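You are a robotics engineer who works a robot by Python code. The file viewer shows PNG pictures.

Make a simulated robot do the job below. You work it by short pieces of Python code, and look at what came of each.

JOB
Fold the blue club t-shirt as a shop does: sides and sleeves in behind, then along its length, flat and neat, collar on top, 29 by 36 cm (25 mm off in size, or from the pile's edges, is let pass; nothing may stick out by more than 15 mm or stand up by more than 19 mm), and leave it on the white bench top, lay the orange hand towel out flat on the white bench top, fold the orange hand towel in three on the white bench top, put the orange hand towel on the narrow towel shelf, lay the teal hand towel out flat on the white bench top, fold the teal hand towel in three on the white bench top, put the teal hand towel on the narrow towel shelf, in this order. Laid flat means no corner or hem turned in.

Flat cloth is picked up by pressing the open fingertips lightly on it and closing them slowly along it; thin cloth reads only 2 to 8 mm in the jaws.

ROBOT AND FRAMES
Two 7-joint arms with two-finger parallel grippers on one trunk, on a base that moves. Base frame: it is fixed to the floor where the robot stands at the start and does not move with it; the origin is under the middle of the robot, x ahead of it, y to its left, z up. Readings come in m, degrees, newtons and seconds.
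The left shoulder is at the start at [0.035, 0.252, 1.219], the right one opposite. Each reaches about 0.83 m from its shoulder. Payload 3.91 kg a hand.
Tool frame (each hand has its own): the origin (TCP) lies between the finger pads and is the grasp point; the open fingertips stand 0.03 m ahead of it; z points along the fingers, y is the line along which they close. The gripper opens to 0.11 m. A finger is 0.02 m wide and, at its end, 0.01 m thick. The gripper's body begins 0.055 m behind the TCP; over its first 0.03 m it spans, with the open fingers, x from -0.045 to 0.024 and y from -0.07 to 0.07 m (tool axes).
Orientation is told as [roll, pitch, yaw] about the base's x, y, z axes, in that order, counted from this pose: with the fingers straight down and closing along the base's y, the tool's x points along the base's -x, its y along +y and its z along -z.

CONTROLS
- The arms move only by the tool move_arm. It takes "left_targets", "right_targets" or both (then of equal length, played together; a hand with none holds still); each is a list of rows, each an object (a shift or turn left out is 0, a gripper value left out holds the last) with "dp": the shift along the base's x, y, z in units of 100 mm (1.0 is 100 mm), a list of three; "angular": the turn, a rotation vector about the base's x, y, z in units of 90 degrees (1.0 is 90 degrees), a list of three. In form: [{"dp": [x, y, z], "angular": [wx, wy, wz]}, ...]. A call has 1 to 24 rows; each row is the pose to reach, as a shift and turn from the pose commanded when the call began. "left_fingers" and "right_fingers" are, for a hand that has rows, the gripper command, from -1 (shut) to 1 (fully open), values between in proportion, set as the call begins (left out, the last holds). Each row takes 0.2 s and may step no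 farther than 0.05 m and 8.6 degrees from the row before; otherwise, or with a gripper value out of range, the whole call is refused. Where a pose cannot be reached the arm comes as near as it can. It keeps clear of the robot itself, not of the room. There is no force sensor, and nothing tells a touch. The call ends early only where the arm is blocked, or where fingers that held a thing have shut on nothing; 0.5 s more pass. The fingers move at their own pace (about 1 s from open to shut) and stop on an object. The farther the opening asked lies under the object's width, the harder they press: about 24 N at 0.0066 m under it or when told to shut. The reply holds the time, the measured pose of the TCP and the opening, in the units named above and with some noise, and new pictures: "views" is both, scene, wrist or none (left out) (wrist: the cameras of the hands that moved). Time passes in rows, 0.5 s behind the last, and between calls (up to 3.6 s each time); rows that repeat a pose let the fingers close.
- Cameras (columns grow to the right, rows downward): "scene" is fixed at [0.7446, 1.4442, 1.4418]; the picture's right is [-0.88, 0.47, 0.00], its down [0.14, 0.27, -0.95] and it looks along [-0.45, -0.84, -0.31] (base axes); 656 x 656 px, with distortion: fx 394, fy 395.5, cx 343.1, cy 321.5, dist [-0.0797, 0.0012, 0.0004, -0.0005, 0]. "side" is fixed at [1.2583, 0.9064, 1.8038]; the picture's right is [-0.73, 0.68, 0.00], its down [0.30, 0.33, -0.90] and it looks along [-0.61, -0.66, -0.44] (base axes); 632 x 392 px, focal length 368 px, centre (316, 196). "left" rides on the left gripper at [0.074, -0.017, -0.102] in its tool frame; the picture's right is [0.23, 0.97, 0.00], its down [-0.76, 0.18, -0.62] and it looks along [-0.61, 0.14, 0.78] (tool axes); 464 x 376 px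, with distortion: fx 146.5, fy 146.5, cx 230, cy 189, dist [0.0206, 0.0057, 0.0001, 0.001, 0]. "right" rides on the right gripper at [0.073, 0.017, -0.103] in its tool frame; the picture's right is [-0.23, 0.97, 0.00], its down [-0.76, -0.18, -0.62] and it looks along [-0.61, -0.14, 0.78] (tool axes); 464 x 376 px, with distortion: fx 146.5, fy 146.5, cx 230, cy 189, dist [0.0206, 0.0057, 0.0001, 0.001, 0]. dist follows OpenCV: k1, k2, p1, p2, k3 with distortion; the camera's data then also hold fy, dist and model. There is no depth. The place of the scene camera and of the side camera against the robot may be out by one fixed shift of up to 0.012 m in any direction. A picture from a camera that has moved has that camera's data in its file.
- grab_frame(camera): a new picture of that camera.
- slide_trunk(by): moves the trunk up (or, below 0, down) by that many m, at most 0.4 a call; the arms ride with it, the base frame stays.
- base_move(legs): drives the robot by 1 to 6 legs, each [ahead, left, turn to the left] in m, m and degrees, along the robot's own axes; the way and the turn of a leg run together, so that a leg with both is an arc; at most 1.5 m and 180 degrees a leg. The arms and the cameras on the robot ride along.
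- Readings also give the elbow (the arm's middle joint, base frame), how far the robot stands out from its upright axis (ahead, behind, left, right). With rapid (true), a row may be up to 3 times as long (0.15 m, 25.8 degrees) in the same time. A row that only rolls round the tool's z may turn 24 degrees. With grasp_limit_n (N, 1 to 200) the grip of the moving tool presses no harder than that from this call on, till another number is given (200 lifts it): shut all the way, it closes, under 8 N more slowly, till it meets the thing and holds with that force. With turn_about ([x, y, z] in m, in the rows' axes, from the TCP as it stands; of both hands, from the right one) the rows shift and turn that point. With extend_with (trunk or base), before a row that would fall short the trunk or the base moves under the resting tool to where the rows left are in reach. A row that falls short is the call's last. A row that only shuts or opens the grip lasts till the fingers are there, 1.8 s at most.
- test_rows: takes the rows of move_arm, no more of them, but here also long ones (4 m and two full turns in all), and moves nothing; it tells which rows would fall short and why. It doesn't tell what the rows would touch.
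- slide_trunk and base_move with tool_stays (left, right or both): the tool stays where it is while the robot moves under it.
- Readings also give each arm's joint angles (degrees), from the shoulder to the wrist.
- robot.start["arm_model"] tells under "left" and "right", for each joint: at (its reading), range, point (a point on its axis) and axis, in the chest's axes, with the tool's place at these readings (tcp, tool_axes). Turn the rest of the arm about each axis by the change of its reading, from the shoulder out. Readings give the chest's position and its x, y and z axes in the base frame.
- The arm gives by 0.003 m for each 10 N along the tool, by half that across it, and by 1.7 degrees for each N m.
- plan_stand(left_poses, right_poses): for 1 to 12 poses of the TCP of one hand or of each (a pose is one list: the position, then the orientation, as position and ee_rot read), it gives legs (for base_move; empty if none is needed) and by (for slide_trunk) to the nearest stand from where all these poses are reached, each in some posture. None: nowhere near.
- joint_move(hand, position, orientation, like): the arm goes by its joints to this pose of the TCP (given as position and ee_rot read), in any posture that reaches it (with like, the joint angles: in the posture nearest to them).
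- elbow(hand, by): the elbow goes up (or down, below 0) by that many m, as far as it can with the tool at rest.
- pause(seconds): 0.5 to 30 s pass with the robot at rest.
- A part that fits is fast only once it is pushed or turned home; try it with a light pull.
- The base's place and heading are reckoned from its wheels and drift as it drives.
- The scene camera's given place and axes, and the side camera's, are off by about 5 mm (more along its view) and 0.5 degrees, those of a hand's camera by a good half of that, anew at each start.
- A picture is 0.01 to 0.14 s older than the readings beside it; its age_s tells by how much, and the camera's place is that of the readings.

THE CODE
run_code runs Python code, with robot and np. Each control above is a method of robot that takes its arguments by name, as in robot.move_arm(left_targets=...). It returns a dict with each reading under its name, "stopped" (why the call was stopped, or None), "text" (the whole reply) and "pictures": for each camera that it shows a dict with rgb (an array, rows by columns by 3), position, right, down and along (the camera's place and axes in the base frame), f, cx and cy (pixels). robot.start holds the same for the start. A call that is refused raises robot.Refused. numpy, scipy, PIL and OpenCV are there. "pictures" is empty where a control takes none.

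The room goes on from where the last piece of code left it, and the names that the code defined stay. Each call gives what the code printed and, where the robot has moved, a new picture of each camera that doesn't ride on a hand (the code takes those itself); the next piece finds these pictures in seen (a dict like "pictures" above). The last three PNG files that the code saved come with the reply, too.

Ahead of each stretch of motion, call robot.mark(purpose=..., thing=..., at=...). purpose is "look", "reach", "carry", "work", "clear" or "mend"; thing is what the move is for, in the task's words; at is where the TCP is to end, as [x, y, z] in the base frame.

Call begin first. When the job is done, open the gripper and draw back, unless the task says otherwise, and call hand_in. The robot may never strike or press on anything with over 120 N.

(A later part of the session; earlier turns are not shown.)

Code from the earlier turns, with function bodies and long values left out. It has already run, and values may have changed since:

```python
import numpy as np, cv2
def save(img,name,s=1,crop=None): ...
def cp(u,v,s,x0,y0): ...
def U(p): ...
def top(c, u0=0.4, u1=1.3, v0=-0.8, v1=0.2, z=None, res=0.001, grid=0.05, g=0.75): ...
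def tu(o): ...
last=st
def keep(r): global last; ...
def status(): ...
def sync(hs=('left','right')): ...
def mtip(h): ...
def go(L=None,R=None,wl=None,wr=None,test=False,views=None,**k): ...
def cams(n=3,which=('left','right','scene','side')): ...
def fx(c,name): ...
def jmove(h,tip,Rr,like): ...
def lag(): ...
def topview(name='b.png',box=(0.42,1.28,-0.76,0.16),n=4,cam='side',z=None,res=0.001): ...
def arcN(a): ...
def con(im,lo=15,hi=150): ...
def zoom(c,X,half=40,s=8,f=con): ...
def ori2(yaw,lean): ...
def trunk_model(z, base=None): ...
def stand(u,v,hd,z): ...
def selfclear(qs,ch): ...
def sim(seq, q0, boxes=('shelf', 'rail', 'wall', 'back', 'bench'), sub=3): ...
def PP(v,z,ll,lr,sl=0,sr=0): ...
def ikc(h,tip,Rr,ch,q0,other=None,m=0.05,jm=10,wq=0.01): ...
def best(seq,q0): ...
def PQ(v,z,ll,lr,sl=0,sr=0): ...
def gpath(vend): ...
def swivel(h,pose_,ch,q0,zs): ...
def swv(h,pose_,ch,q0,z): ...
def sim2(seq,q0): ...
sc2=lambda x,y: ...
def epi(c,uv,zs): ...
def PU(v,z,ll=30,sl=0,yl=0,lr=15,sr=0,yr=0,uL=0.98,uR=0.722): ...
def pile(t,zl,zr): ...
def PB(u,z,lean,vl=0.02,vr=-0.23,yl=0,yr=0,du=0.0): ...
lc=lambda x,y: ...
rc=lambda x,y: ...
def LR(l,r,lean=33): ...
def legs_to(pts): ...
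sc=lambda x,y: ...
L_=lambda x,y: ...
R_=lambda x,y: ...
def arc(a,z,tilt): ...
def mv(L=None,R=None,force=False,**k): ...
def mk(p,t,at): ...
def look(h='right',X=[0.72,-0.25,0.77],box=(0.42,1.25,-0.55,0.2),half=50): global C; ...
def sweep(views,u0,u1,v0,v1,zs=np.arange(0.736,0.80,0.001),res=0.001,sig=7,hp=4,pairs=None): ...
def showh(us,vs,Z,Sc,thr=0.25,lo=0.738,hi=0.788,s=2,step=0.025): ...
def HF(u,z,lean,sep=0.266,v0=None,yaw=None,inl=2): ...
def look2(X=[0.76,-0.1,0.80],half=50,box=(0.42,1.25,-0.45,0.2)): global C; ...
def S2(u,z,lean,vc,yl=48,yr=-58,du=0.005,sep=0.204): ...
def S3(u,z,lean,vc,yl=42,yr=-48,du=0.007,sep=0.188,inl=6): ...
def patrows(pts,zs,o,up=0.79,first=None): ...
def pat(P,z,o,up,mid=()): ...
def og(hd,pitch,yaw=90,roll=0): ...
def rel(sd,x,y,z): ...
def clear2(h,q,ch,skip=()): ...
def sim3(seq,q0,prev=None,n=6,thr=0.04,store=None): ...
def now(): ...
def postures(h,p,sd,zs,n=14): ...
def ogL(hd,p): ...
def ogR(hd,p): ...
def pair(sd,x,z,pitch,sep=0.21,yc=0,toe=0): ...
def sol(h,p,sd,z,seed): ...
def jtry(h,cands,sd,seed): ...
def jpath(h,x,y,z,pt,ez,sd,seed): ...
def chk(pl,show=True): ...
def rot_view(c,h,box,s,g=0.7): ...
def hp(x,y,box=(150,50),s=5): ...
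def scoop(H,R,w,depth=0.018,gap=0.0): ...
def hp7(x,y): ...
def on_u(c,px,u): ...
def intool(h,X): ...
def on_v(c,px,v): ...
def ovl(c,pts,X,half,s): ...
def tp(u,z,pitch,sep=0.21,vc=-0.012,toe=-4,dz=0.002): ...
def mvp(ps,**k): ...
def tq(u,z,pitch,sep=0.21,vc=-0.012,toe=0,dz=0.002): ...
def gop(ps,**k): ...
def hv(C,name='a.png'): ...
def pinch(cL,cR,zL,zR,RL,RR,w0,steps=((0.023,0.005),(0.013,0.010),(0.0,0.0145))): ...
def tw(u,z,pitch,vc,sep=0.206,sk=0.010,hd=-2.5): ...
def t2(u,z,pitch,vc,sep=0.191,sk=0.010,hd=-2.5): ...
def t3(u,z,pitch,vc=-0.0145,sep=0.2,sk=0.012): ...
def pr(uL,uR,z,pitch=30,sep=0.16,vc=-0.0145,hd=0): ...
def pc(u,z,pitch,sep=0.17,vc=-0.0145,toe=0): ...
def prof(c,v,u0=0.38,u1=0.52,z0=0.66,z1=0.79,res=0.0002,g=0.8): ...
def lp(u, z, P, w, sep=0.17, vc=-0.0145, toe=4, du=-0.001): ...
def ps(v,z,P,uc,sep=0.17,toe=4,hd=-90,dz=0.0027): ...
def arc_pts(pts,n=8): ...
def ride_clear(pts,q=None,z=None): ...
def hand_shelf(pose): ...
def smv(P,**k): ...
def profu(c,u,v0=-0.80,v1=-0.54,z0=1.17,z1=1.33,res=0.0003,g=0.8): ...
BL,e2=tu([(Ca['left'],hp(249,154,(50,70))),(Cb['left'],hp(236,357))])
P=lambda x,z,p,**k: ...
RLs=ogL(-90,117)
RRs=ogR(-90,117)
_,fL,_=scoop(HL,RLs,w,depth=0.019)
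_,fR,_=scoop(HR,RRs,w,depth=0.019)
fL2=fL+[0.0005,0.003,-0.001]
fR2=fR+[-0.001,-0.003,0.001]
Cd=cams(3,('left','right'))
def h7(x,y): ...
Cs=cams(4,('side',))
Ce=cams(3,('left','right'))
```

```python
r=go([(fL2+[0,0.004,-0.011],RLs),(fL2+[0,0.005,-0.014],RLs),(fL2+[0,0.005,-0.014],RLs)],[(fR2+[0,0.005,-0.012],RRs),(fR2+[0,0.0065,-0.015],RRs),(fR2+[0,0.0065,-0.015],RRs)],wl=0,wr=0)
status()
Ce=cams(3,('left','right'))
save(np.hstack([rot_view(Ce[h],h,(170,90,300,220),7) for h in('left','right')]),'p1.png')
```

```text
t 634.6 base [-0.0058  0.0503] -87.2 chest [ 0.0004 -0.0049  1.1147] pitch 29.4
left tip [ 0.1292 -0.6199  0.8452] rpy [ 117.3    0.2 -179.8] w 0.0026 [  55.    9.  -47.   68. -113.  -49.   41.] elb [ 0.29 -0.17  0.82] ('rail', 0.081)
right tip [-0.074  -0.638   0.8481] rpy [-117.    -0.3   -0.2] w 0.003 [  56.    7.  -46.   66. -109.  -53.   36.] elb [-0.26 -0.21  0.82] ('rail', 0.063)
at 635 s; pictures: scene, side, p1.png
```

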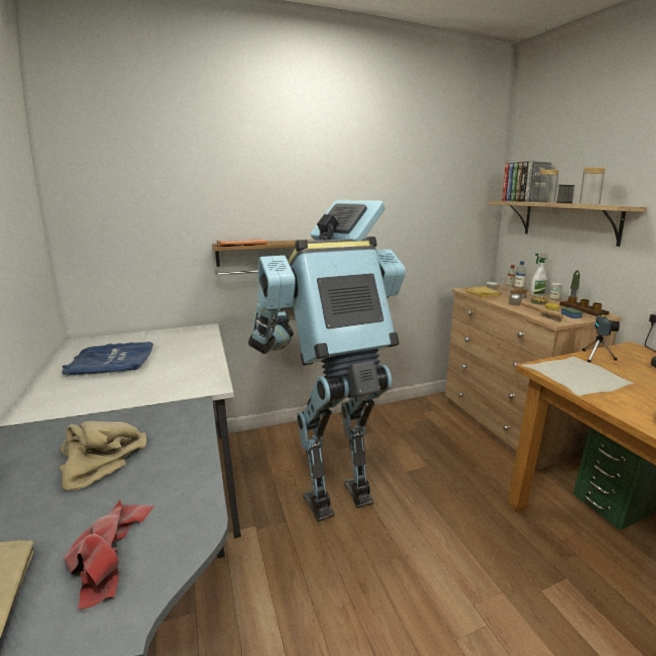

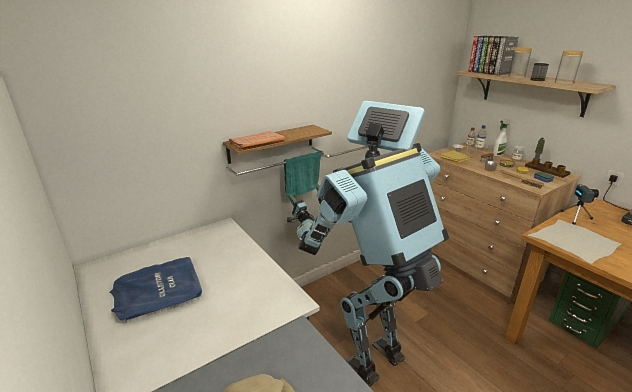

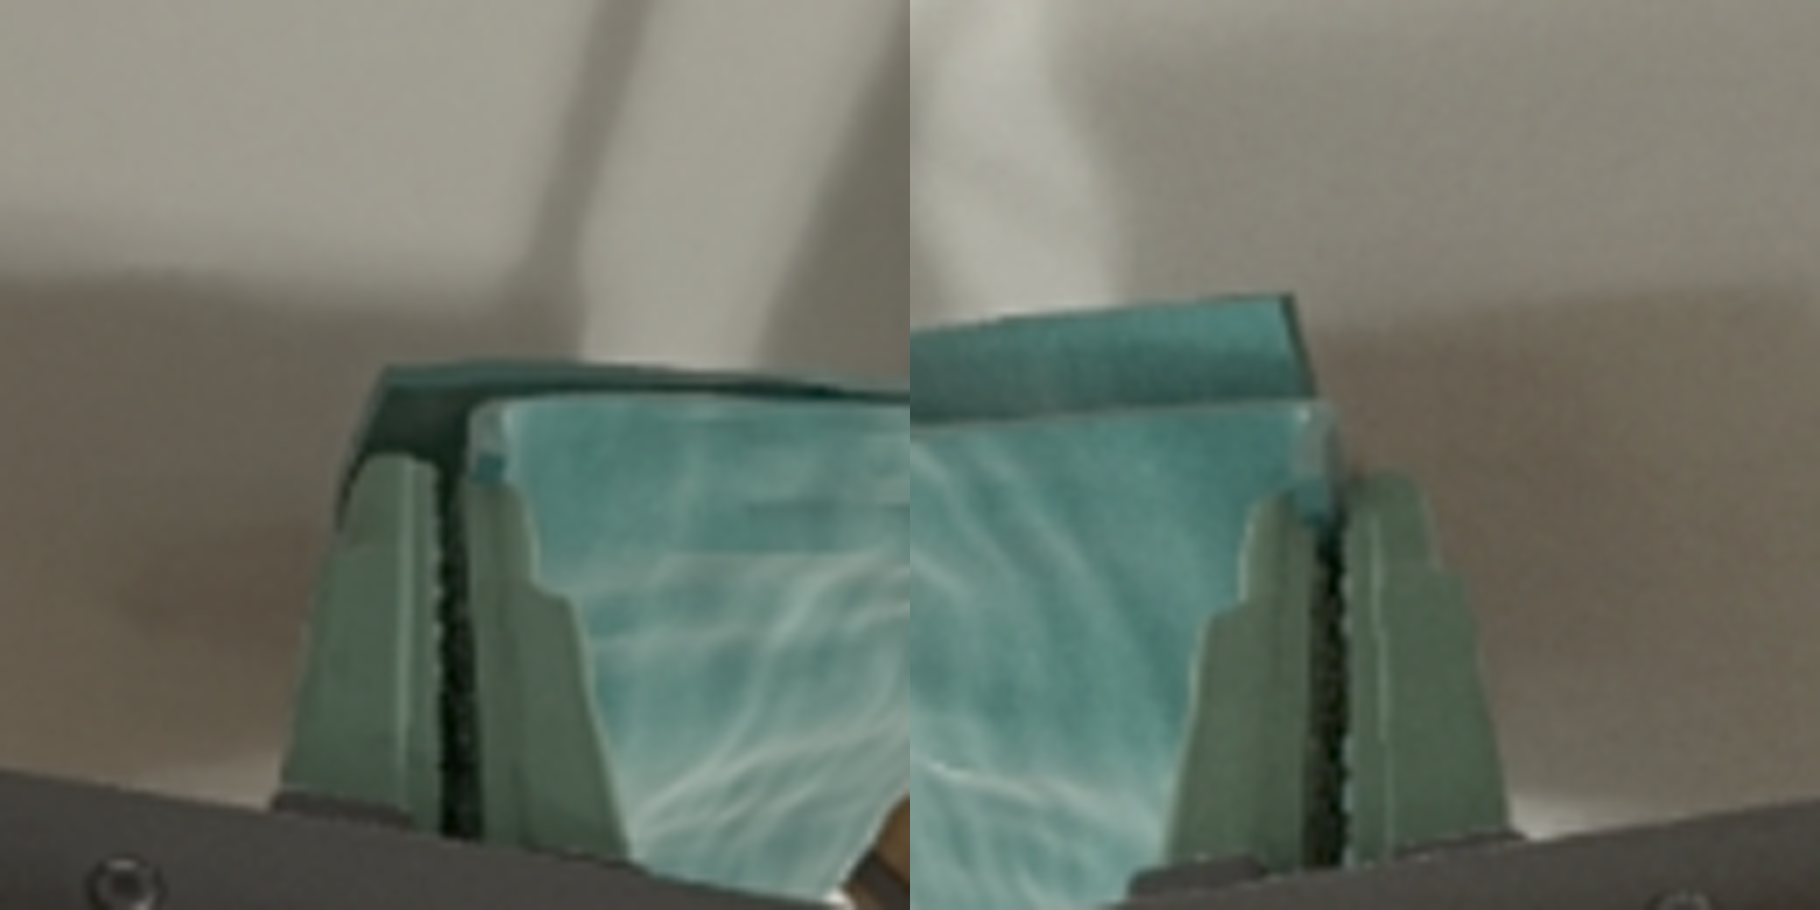

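```python
mk('carry','teal hand towel',[0.47,-0.012,0.765])
q0,pv=now(); T2=pv[0]
r=mvp([pair(T2[:3],0.648,0.852,115,sep=0.204,yc=0.001),pair(T2[:3],0.61,0.868,110,sep=0.204)],vmax=0.018)
status()
Ce=cams(3)
save(np.hstack([rot_view(Ce[h],h,(100,40,360,240),3.5) for h in('left','right')]),'p1.png')
save(zoom(Ce['side'],[0.05,-0.60,0.92],35,12),'c.png')
```

```text
rows 6 ok True err 0.0 {'left': ([53, 9, 45, 94, 111, 48, 37], [41, 9, -39, 94, -99, -40, 13]), 'right': ([54, 12, 46, 95, 108, 51, 34], [42, 12, -41, 95, -96, -43, 13])} {}
t 637.1 base [-0.0058  0.0503] -87.2 chest [ 0.0004 -0.0051  1.1151] pitch 29.4
left tip [ 0.1255 -0.5543  0.8674] rpy [ 110.6    0.2 -177.1] w 0.0026 [  40.    8.  -38.   93. -101.  -40.   15.] elb [ 0.29 -0.09  0.78] ('rail', 0.135)
right tip [-0.0778 -0.5643  0.8673] rpy [-110.1   -0.2    2.7] w 0.003 [ 42.  12. -41.  95. -96. -42.  14.] elb [-0.3  -0.13  0.79] ('rail', 0.126)
crop 267 146 12
at 638 s; pictures: scene, side, p1.png, c.png
```

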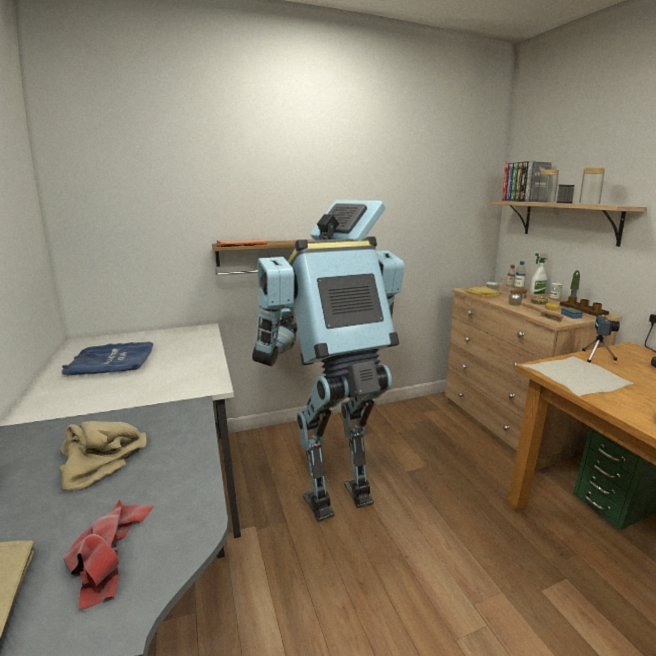

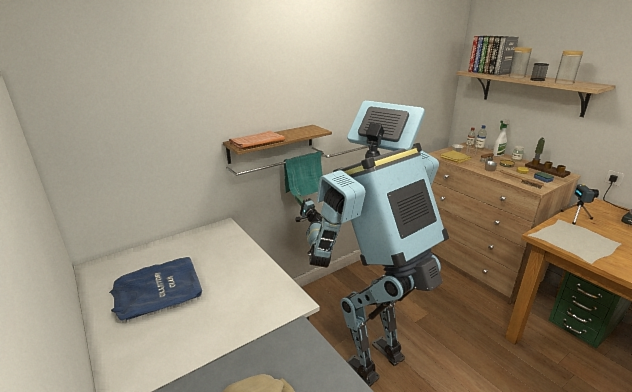

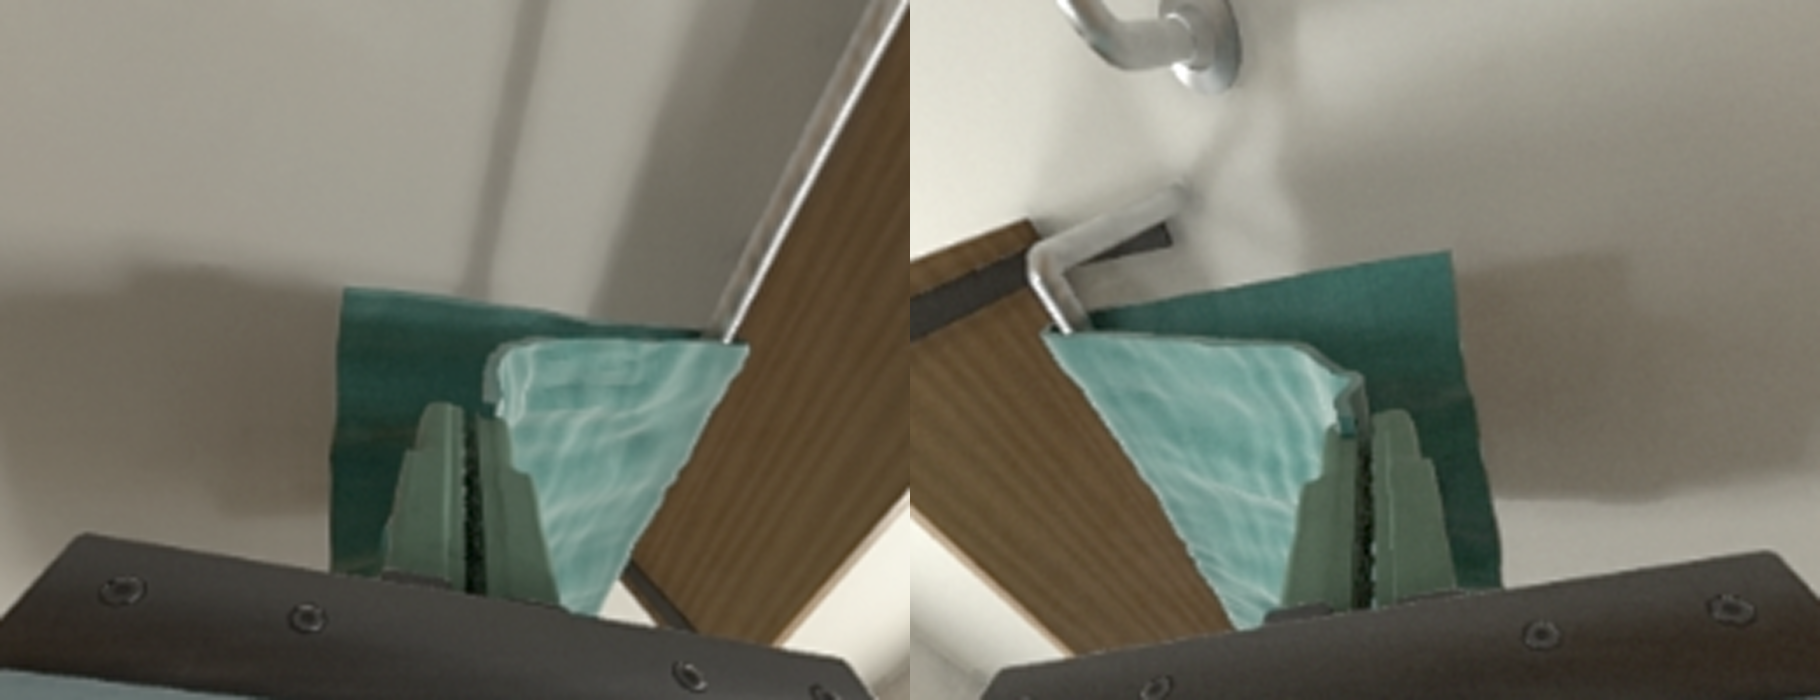

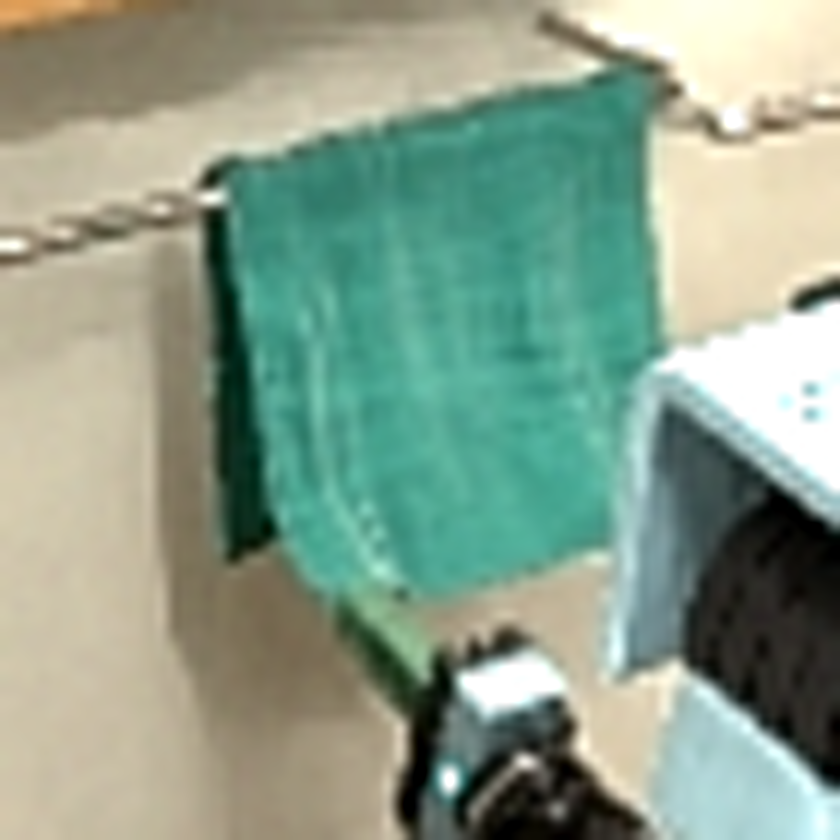

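```python
r=keep(robot.base_move(legs=[[-0.26,0,0]])); print(r['stopped']); sync(); status()
Ce=cams(3)
save(np.hstack([rot_view(Ce[h],h,(0,0,464,376),2) for h in('left','right')]),'p1.png')
```

```text
None
t 639.8 base [-0.0193  0.304 ] -87.2 chest [-0.0138  0.2543  1.1152] pitch 29.4
left tip [ 0.1105 -0.2949  0.8671] rpy [ 110.2    0.4 -177.2] w 0.0026 [  40.    8.  -38.   94. -101.  -39.   14.] elb [0.27 0.17 0.78] ('rail', 0.39)
right tip [-0.0933 -0.3052  0.8676] rpy [-110.1   -0.3    2.5] w 0.003 [ 42.  12. -41.  94. -96. -42.  14.] elb [-0.31  0.13  0.79] ('rail', 0.38)
at 646 s; pictures: scene, side, p1.png
```

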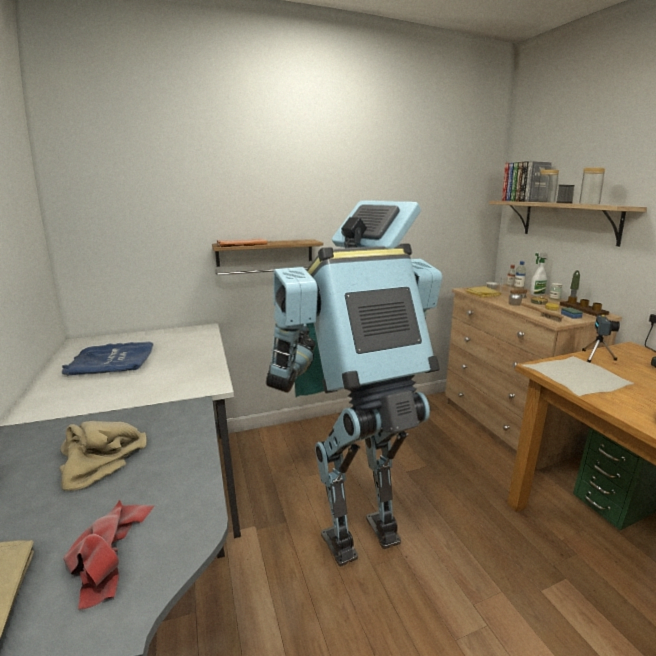

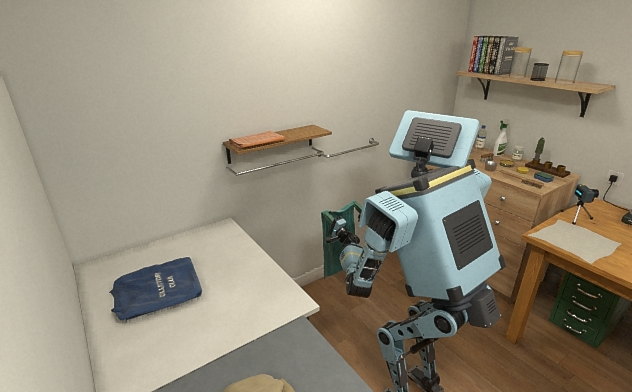

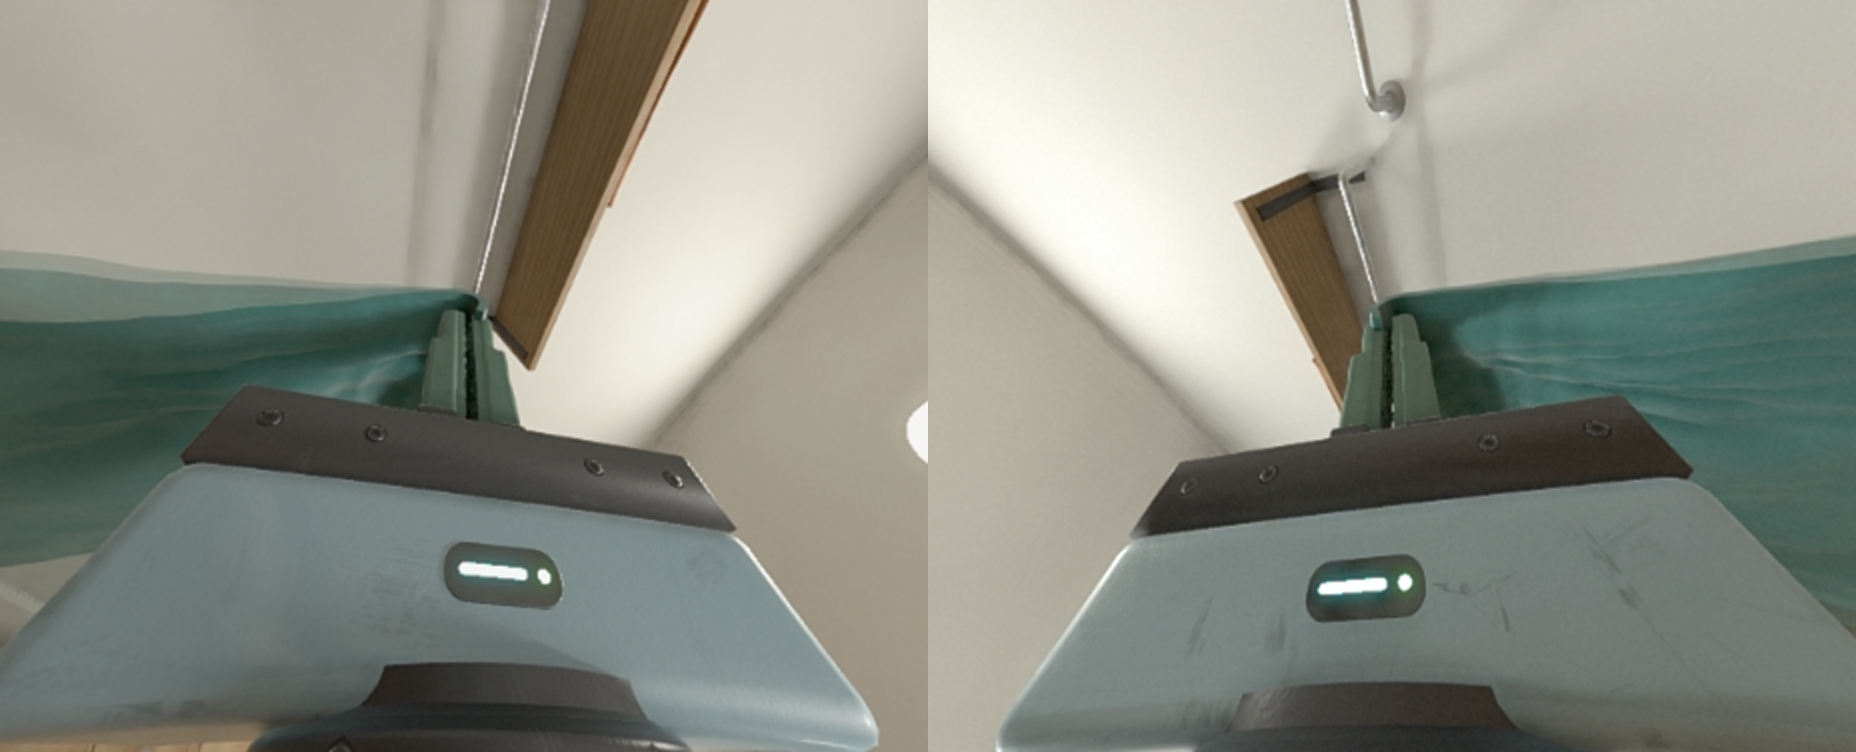

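```python
q0,pv=now(); Tb=pv[0]; Ls=(0.08,-0.02,0,Tb[3])
def t5(u,z,p,sep=0.205,vc=-0.018,toe=0): return tp(u,z,p,sep,vc,toe)
for ez in (1.08,1.16):
    print('-----',ez)
    _=sim3([(Tb,)+pair(Tb,0.70,1.23,85,sep=0.205)+({'left':ez,'right':ez},),(Ls,None,None),
  (Ls,)+t5(0.90,1.215,82),(Ls,)+t5(0.958,1.185,80),(Ls,)+t5(0.80,1.035,77),(Ls,)+t5(0.68,0.915,73),(Ls,)+t5(0.58,0.815,70),(Ls,)+t5(0.494,0.754,64),(Ls,)+t5(0.47,0.76,62,sep=0.24),(Ls,)+t5(0.56,0.81,45,sep=0.24),(Ls,)+t5(0.67,0.83,2,0.215,vc=0.085)],q0,pv)
```

```text
----- 1.08
(-0.019, 0.304, -87.2, 1.115) [ 0.12 -0.39  1.23] [-0.09 -0.4   1.23]  {}
       l [111  20 -54  99   9 -81 -35] j6 38-81 j4<112 [ 0.34 -0.07  1.08] r [111  20 -54  99   9 -81 -35] j6 42-82 j4<112 [-0.34 -0.1   1.08]
(0.08, -0.02, 0.0, 1.115) [0.78 0.08 1.23] [ 0.78 -0.12  1.23]  {}
       l [111  20 -54  99   9 -81 -35] j6 80-80 j4<98 [0.47 0.32 1.08] r [111  20 -54  99   9 -81 -35] j6 80-80 j4<98 [ 0.47 -0.36  1.08]
(0.08, -0.02, 0.0, 1.115) [0.9  0.08 1.22] [ 0.9  -0.12  1.22]  {}
       l [116  11 -55  65  12 -59 -41] j6 59-77 j4<93 [0.48 0.27 1.1 ] r [116  10 -55  64  12 -60 -41] j6 59-77 j4<93 [ 0.48 -0.31  1.11]
(0.08, -0.02, 0.0, 1.115) [0.96 0.08 1.18] [ 0.96 -0.12  1.19]  {'lchest': 0.038, 'lhead': 0.037, 'rchest': 0.035, 'rhead': 0.033}
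       l [119   2 -56  39  14 -44 -45] j6 44-57 j4<61 [0.48 0.22 1.13] r [120   1 -56  38  14 -44 -45] j6 44-57 j4<60 [ 0.48 -0.25  1.13]
(0.08, -0.02, 0.0, 1.115) [0.8  0.08 1.03] [ 0.8  -0.12  1.04]  {}
       l [ 93  23 -59  99   0 -73 -28] j6 52-72 j4<98 [0.44 0.34 0.98] r [ 93  22 -60  98   0 -73 -28] j6 52-73 j4<98 [ 0.44 -0.37  0.98]
(0.08, -0.02, 0.0, 1.115) [0.68 0.08 0.92] [ 0.68 -0.12  0.92]  {}
       l [ 76  29 -66 119 -13 -83 -19] j6 74-83 j4<119 [0.38 0.37 0.91] r [ 77  29 -67 119 -13 -84 -19] j6 75-83 j4<118 [ 0.38 -0.41  0.91]
(0.08, -0.02, 0.0, 1.115) [0.58 0.08 0.82] [ 0.58 -0.12  0.82]  {}
       l [ 62  33 -76 126 -29 -87 -11] j6 83-86 j4<125 [0.32 0.39 0.86] r [ 63  32 -77 126 -28 -87 -11] j6 84-87 j4<125 [ 0.32 -0.42  0.86]
(0.08, -0.02, 0.0, 1.115) [0.49 0.08 0.75] [ 0.49 -0.12  0.76]  {}
       l [ 52  34 -83 129 -36 -91  -8] j6 87-90 j4<129 [0.27 0.39 0.84] r [ 53  33 -84 129 -36 -92  -8] j6 88-91 j4<128 [ 0.27 -0.43  0.84]
(0.08, -0.02, 0.0, 1.115) [0.47 0.1  0.76] [ 0.47 -0.14  0.76]  {}
       l [ 51  37 -84 135 -36 -93  -8] j6 91-92 j4<134 [0.26 0.41 0.84] r [ 51  36 -84 134 -36 -94  -8] j6 92-93 j4<134 [ 0.26 -0.45  0.84]
(0.08, -0.02, 0.0, 1.115) [0.56 0.1  0.81] [ 0.56 -0.14  0.81]  {}
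       l [ 66  33 -64 131   6 -98 -21] j6 93-97 j4<135 [0.33 0.39 0.88] r [ 66  32 -64 131   6 -99 -21] j6 94-98 j4<135 [ 0.34 -0.43  0.88]
(0.08, -0.02, 0.0, 1.115) [0.67 0.19 0.83] [ 0.67 -0.02  0.83]  {}
       l [  87   26  -47   83   55 -109  -51] j6 98-108 j4<127 [0.42 0.36 0.96] r [  91   -3  -50   64   43 -108  -42] j6 101-108 j4<124 [ 0.45 -0.23  0.97]
----- 1.16
(-0.019, 0.304, -87.2, 1.115) [ 0.12 -0.39  1.23] [-0.09 -0.4   1.23]  {}
       l [127  27 -77  99  20 -76 -18] j6 38-81 j4<112 [ 0.38 -0.05  1.16] r [127  27 -77  99  20 -76 -18] j6 42-81 j4<112 [-0.38 -0.09  1.16]
(0.08, -0.02, 0.0, 1.115) [0.78 0.08 1.23] [ 0.78 -0.12  1.23]  {}
       l [127  27 -77  99  20 -76 -18] j6 76-76 j4<98 [0.45 0.36 1.16] r [127  27 -77  99  20 -76 -18] j6 76-76 j4<98 [ 0.45 -0.4   1.16]
(0.08, -0.02, 0.0, 1.115) [0.9  0.08 1.22] [ 0.9  -0.12  1.22]  {}
       l [127  15 -78  65  23 -55 -26] j6 55-72 j4<94 [0.47 0.29 1.16] r [127  15 -78  64  23 -56 -26] j6 55-73 j4<93 [ 0.47 -0.33  1.16]
(0.08, -0.02, 0.0, 1.115) [0.96 0.08 1.18] [ 0.96 -0.12  1.19]  {'lchest': 0.037, 'lhead': 0.036, 'rchest': 0.035, 'rhead': 0.032}
       l [126   5 -78  39  28 -41 -34] j6 41-53 j4<61 [0.48 0.23 1.15] r [126   4 -78  38  28 -41 -34] j6 41-53 j4<60 [ 0.48 -0.26  1.16]
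(0.08, -0.02, 0.0, 1.115) [0.8  0.08 1.03] [ 0.8  -0.12  1.04]  {}
       l [110  28 -82  99   8 -72 -10] j6 49-71 j4<98 [0.45 0.36 1.06] r [110  27 -82  98   8 -72 -10] j6 49-71 j4<98 [ 0.45 -0.4   1.06]
(0.08, -0.02, 0.0, 1.115) [0.68 0.08 0.92] [ 0.68 -0.12  0.92]  {}
       l [ 97  33 -90 119  -4 -86   0] j6 74-85 j4<119 [0.42 0.39 1.  ] r [ 97  32 -90 119  -4 -86   0] j6 74-86 j4<118 [ 0.42 -0.43  1.  ]
(0.08, -0.02, 0.0, 1.115) [0.58 0.08 0.82] [ 0.58 -0.12  0.82]  {}
       l [  85   33 -100  126  -19  -95    7] j6 87-94 j4<125 [0.39 0.39 0.94] r [  85   32 -100  126  -19  -96    7] j6 88-95 j4<125 [ 0.39 -0.43  0.94]
(0.08, -0.02, 0.0, 1.115) [0.49 0.08 0.75] [ 0.49 -0.12  0.76]  {}
       l [  75   32 -107  129  -26 -102   10] j6 96-101 j4<129 [0.36 0.38 0.9 ] r [  76   31 -107  129  -25 -102   10] j6 96-102 j4<128 [ 0.36 -0.42  0.9 ]
(0.08, -0.02, 0.0, 1.115) [0.47 0.1  0.76] [ 0.47 -0.14  0.76]  {}
       l [  75   35 -108  135  -27 -104   10] j6 102-103 j4<134 [0.35 0.4  0.9 ] r [  75   34 -109  134  -26 -105   10] j6 102-104 j4<134 [ 0.35 -0.44  0.9 ]
(0.08, -0.02, 0.0, 1.115) [0.56 0.1  0.81] [ 0.56 -0.14  0.81]  {}
       l [ 88  37 -88 131  16 -94  -1] j6 93-102 j4<135 [0.39 0.41 0.96] r [ 88  37 -88 131  16 -95  -1] j6 94-102 j4<135 [ 0.39 -0.45  0.96]
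(0.08, -0.02, 0.0, 1.115) [0.67 0.19 0.83] [ 0.67 -0.02  0.83]  {}
       l [101  34 -72  83  73 -94 -44] j6 86-94 j4<127 [0.43 0.39 1.03] r [102   3 -70  64  65 -97 -34] j6 93-97 j4<124 [ 0.47 -0.26  1.02]
at 646 s; pictures: none, as the robot has not moved
```

```python
r=mvp([pair(Tb,0.66,1.03,98,sep=0.2045),pair(Tb,0.70,1.23,85,sep=0.205)],vmax=0.04)
status()
for h in('left','right'):
    dz=1.155-U(last[h+'_elbow'])[2]; r=keep(robot.elbow(hand=h,by=float(dz))); print(h,dz,r['stopped']); sync([h])
status()
print(ride_clear([Ls[:3]]), legs_to([Ls[:3]]))
pts=arc_pts([Ls[:3]]); print([np.round(rel(p,0.71,0,0)[:2],2).tolist() for p in pts]); print([np.round(p,2).tolist() for p in pts])
```

```text
rows 12 ok True err 0.0 {'left': ([95, 8, 35, 110, 94, 81, 64], [95, -1, -26, 98, -9, -81, -64]), 'right': ([96, 11, 39, 110, 89, 82, 61], [96, 3, -29, 99, -6, -82, -61])} {}
t 650.7 base [-0.0194  0.3044] -87.2 chest [-0.0139  0.2545  1.1157] pitch 29.3
left tip [ 0.1169 -0.39    1.2297] rpy [  85.1    0.2 -177.3] w 0.0026 [ 93.  -4. -23.  99. -12. -80. -68.] elb [ 0.22 -0.06  0.98] ('shelf', 0.238)
right tip [-0.0876 -0.4007  1.2297] rpy [-85.2  -0.2   3. ] w 0.003 [ 94.   0. -26.  99.  -8. -80. -64.] elb [-0.24 -0.09  0.99] ('shelf', 0.229)
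left 0.17200000000000004 None
right 0.16700000000000004 None
t 655.4 base [-0.0194  0.3045] -87.2 chest [-0.0138  0.2544  1.1155] pitch 29.3
left tip [ 0.1171 -0.3903  1.2292] rpy [  85.    -0.1 -177.2] w 0.0026 [128.  26. -76.  98.  20. -77. -18.] elb [ 0.38 -0.05  1.16] ('shelf', 0.238)
right tip [-0.0873 -0.4009  1.2294] rpy [-85.    0.    3.2] w 0.003 [128.  28. -77.  99.  20. -76. -18.] elb [-0.38 -0.09  1.16] ('shelf', 0.228)
({'rshelf': 0.037}, np.float64(0.44)) [[0.3263521736670484, -0.18365012396385225, 87.2]]
[[0.13, -0.43], [0.25, -0.43], [0.37, -0.41], [0.48, -0.37], [0.58, -0.3], [0.67, -0.22], [0.74, -0.13], [0.79, -0.02]]
[[-0.04, 0.26, -76.3], [-0.04, 0.21, -65.4], [-0.04, 0.17, -54.5], [-0.03, 0.12, -43.6], [-0.02, 0.08, -32.7], [0.01, 0.04, -21.8], [0.04, 0.01, -10.9], [0.08, -0.02, 0.0]]
at 656 s; pictures: scene, side
```

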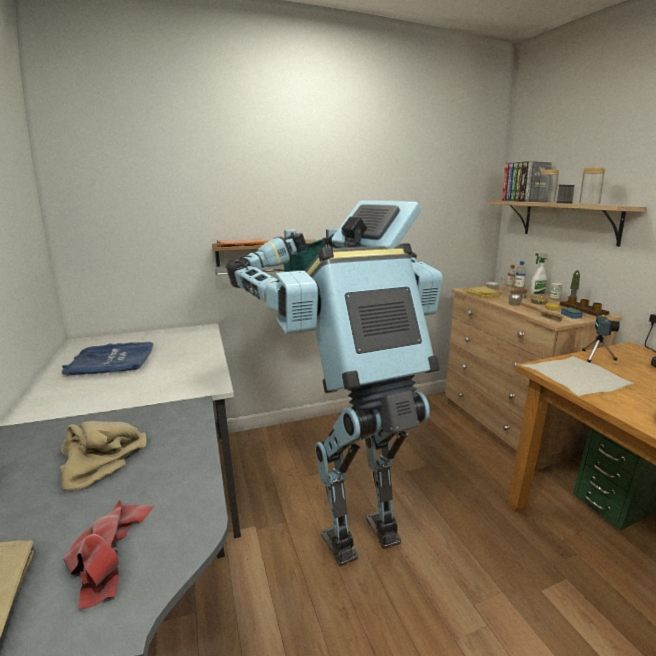

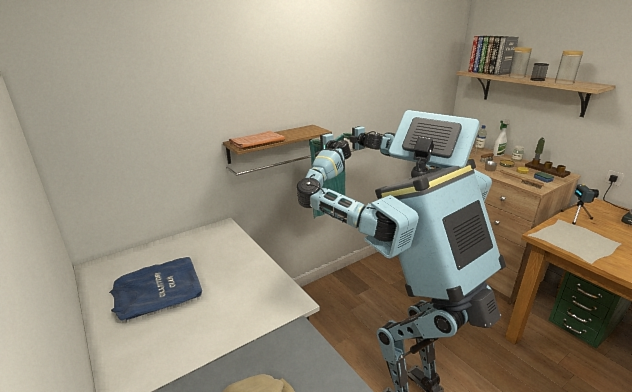

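```python
opts=[[(0.08,-0.01,0)],[(0.02,0.15,-30),(0.08,-0.015,0)],[(0.02,0.12,-25),(0.08,-0.015,0)]]
for o in opts: print(o,ride_clear(o))
o=opts[2]
r=keep(robot.base_move(legs=legs_to(o))); print(r['stopped']); sync(); status()
Ce=cams(2)
save(np.hstack([zoom(Ce['scene'],[0.78,-0.02,0.98],90,4),zoom(Ce['side'],[0.78,-0.02,0.98],90,4)]),'c.png')
```

```text
[(0.08, -0.01, 0)] ({'rshelf': 0.045}, np.float64(0.437))
[(0.02, 0.15, -30), (0.08, -0.015, 0)] ({'rshelf': 0.085}, np.float64(0.438))
[(0.02, 0.12, -25), (0.08, -0.015, 0)] ({'rshelf': 0.084}, np.float64(0.438))
None
t 660.9 base [ 0.0792 -0.0108] -0.5 chest [ 0.1331 -0.0141  1.1155] pitch 29.4
left tip [0.7844 0.0785 1.2289] rpy [ 85.    0.  -90.6] w 0.0026 [128.  26. -76.  98.  20. -77. -18.] elb [0.46 0.36 1.16] ('back', 0.53)
right tip [ 0.7833 -0.1268  1.2285] rpy [-85.    0.   89.7] w 0.0026 [128.  28. -77.  99.  20. -76. -18.] elb [ 0.45 -0.4   1.16] ('shelf', 0.09)
crop 46 237 4
crop 131 176 4
at 665 s; pictures: scene, side, c.png
```

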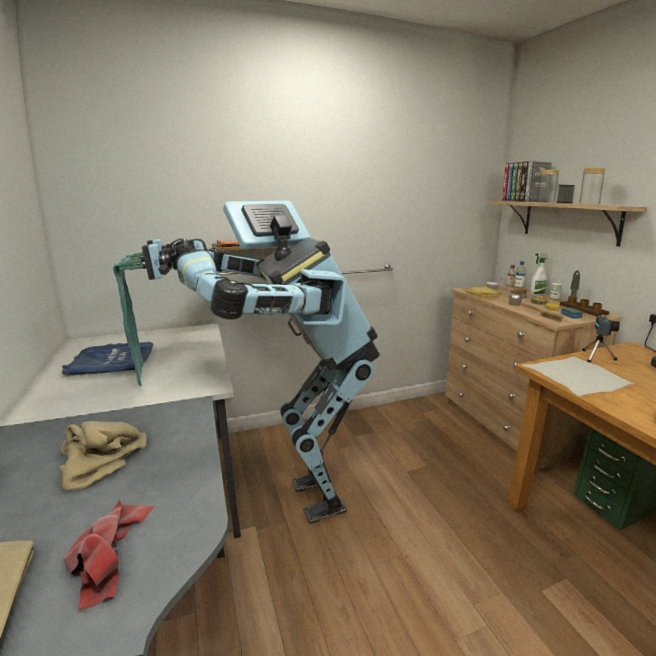

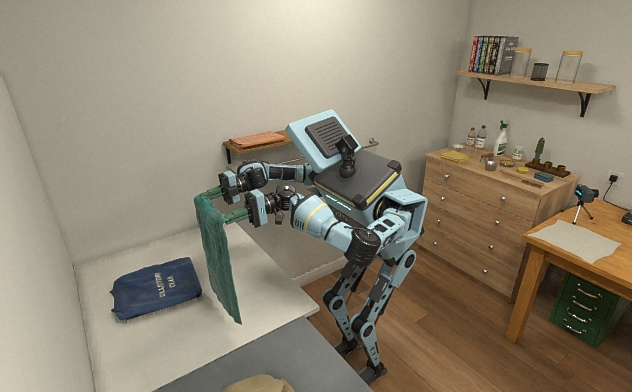

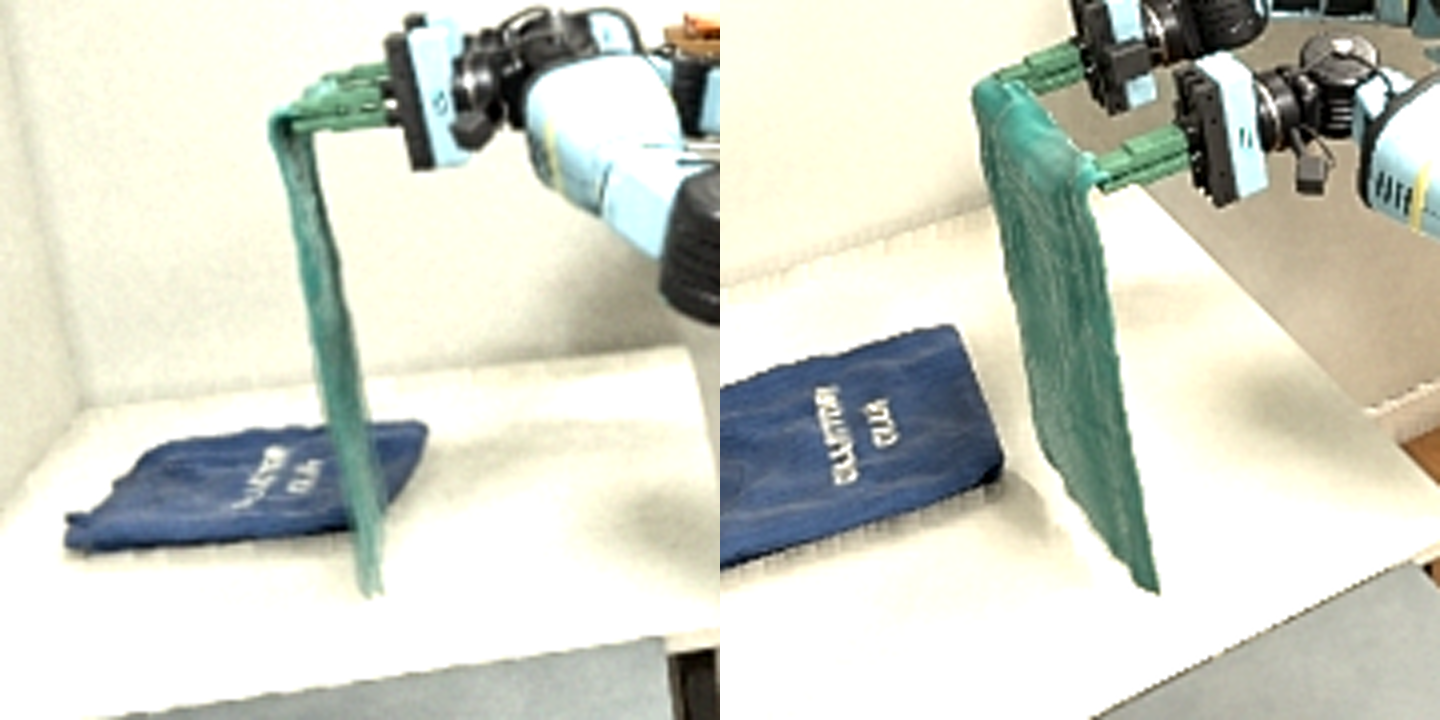

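```python
Ce=cams(4)
X,e=tu([(Ce['scene'],cp(371,598,4,46,237)),(Ce['side'],cp(1160-720,594,4,131,176))]); print('left bottom',X.round(4),e)
print('right bottom',on_u(Ce['side'],cp(1040-720,445,4,131,176),X[0]).round(4))
X,e=tu([(Ce['scene'],cp(277,120,4,46,237)),(Ce['side'],cp(1090-720,185,4,131,176))]); print('left top',X.round(4),e)
a=top(Ce['left'],0.40,1.26,-0.40,0.25,z=0.741,res=0.001); b=top(Ce['right'],0.40,1.26,-0.40,0.25,z=0.7435,res=0.001)
save(np.hstack([a,b]),'a.png')
save(np.hstack([rot_view(Ce[h],h,(0,0,464,376),2) for h in('left','right')]),'p1.png')
```

```text
left bottom [0.7826 0.1079 0.8029] [0.0024, 0.0024]
right bottom [ 0.7826 -0.1996  0.7625]
left top [0.7957 0.1046 1.2323] [0.0005, 0.0005]
at 666 s; pictures: a.png, p1.png
```

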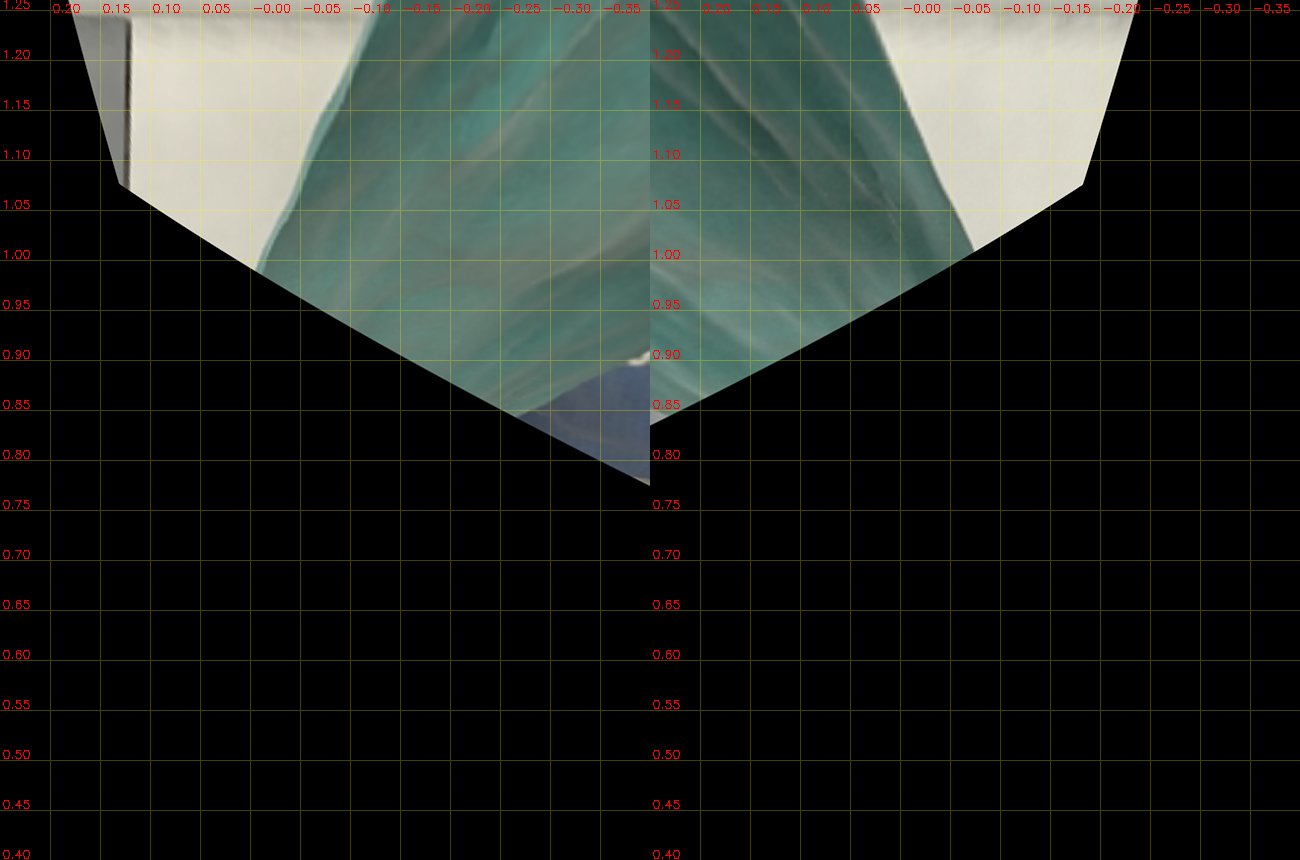

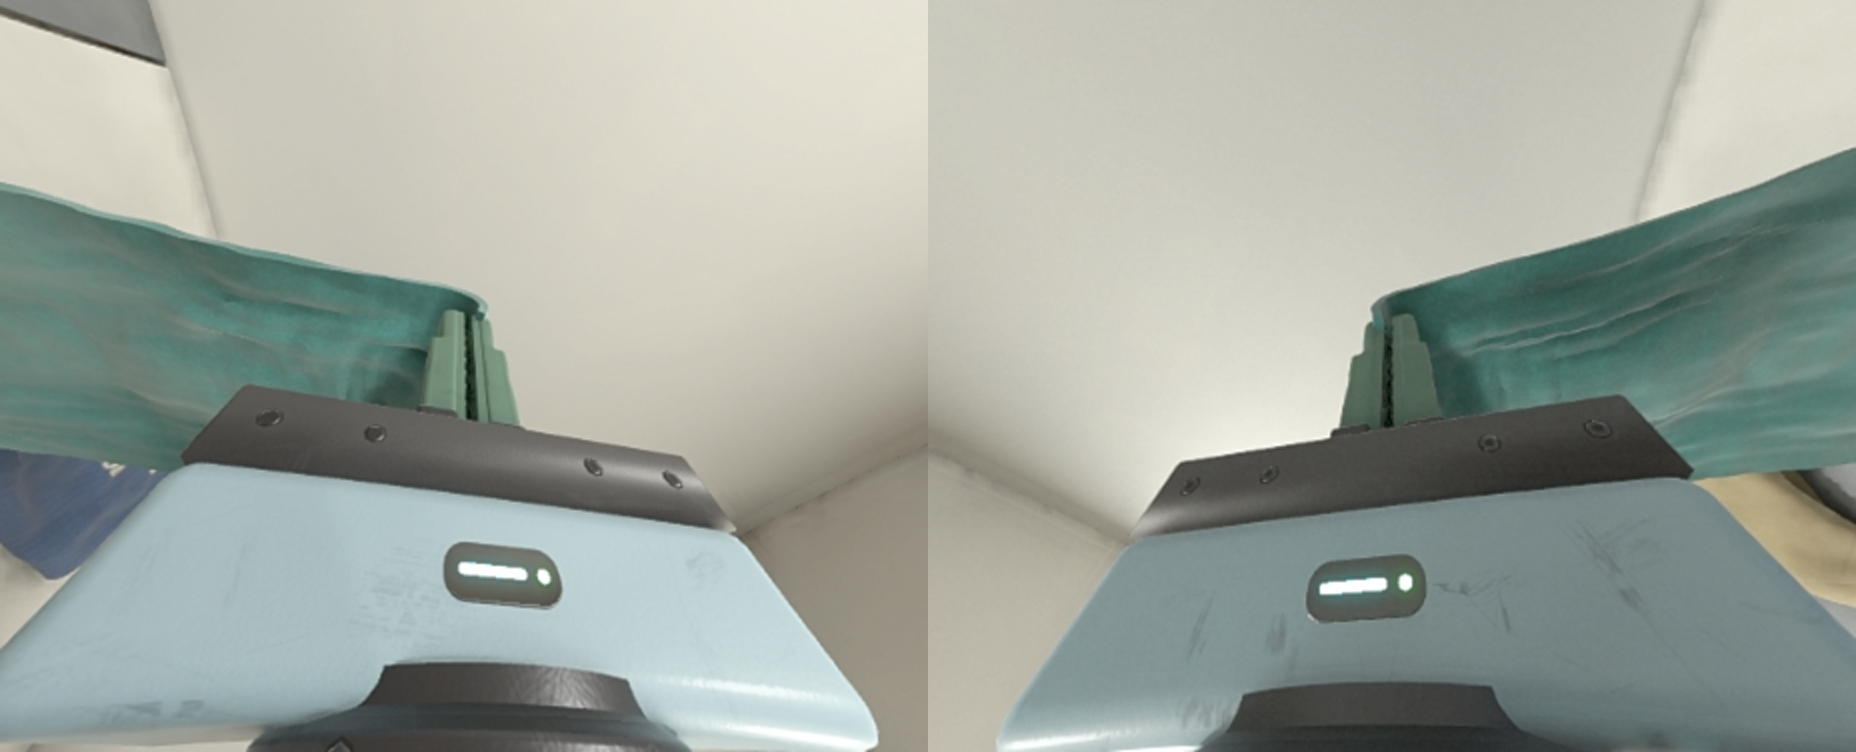

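```python
VC=-0.026
r=mvp([t5(0.89,1.212,82,vc=VC),t5(0.958,1.182,80,vc=VC)],vmax=0.022)
status()
```

```text
rows 10 ok True err 0.0 {'left': ([128, 25, 78, 95, 25, 75, 32], [126, 5, -78, 41, 25, -44, -32]), 'right': ([128, 27, 78, 96, 28, 73, 34], [127, 6, -78, 41, 28, -42, -34])} {'lchest': 0.038, 'lhead': 0.037}
t 668.7 base [ 0.0792 -0.0106] -0.5 chest [ 0.1309 -0.0123  1.1169] pitch 29.2
left tip [0.9555 0.0784 1.1826] rpy [ 80.2  -0.3 -89.9] w 0.0026 [125.   5. -76.  41.  24. -44. -32.] elb [0.48 0.23 1.15] ('back', 0.354)
right tip [ 0.9556 -0.1265  1.1853] rpy [-80.2   0.1  90.1] w 0.0026 [126.   6. -78.  41.  27. -42. -34.] elb [ 0.48 -0.27  1.15] ('shelf', 0.216)
at 669 s; pictures: scene, side
```

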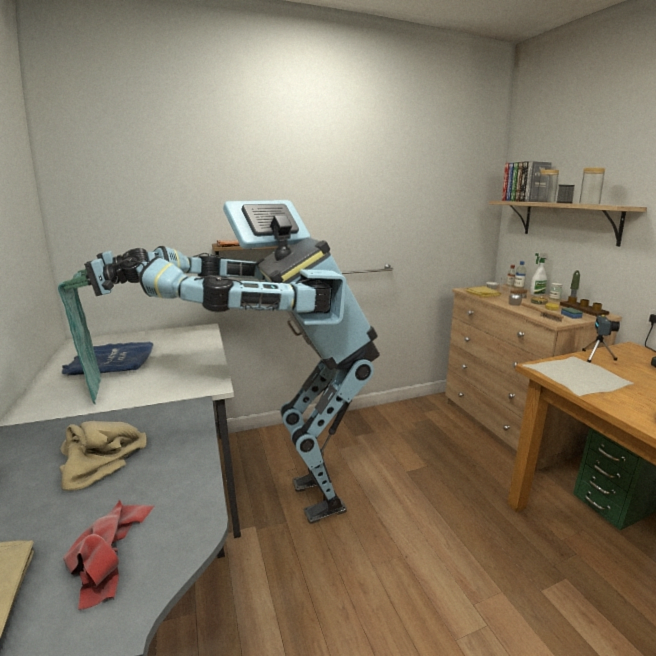

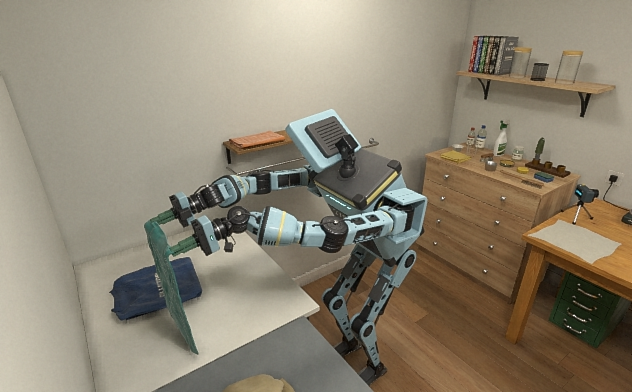

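```python
mk('work','teal hand towel',[0.47,-0.026,0.765])
r=mvp([t5(0.913,1.143,80,vc=VC),t5(0.80,1.035,77,vc=VC),t5(0.68,0.915,73,vc=VC),t5(0.58,0.815,70,vc=VC),t5(0.53,0.775,67,vc=VC),t5(0.503,0.760,64,vc=VC)],vmax=0.036)
status()
C=cams(3)
a=top(C['left'],0.42,1.0,-0.24,0.17,z=0.741,res=0.0007)
b=top(C['right'],0.42,1.0,-0.24,0.17,z=0.7435,res=0.0007)
c=top(C['side'],0.42,1.0,-0.24,0.17,z=0.742,res=0.0007)
save(np.hstack([a,b,c]),'a.png')
save(np.hstack([rot_view(C[h],h,(110,60,350,220),3.8) for h in('left','right')]),'b.png')
save(np.hstack([zoom(C['scene'],[0.70,-0.03,0.76],80,5),zoom(C['side'],[0.70,-0.03,0.76],80,5)]),'c.png')
```

```text
rows 21 ok True err 0.0 {'left': ([123, 31, 104, 128, 25, 102, 29], [75, 30, -104, 128, -25, -102, 8]), 'right': ([124, 35, 105, 130, 26, 99, 30], [76, 34, -105, 130, -26, -99, 9])} {'lbenchH': 0.018, 'rbenchH': 0.019}
t 675.3 base [ 0.0792 -0.0106] -0.5 chest [ 0.1313 -0.0123  1.1164] pitch 29.3
left tip [0.5012 0.0781 0.761 ] rpy [ 64.1  -0.1 -90.1] w 0.0026 [  77.   30. -107.  128.  -24. -103.   10.] elb [0.37 0.38 0.9 ] ('shelf', 0.652)
right tip [ 0.5011 -0.1271  0.7638] rpy [-64.3   0.1  90. ] w 0.0026 [  77.   34. -106.  130.  -25. -100.   10.] elb [ 0.36 -0.43  0.9 ] ('rail', 0.136)
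crop 86 297 5
crop 165 222 5
at 675 s; pictures: scene, side, a.png, b.png, c.png
```

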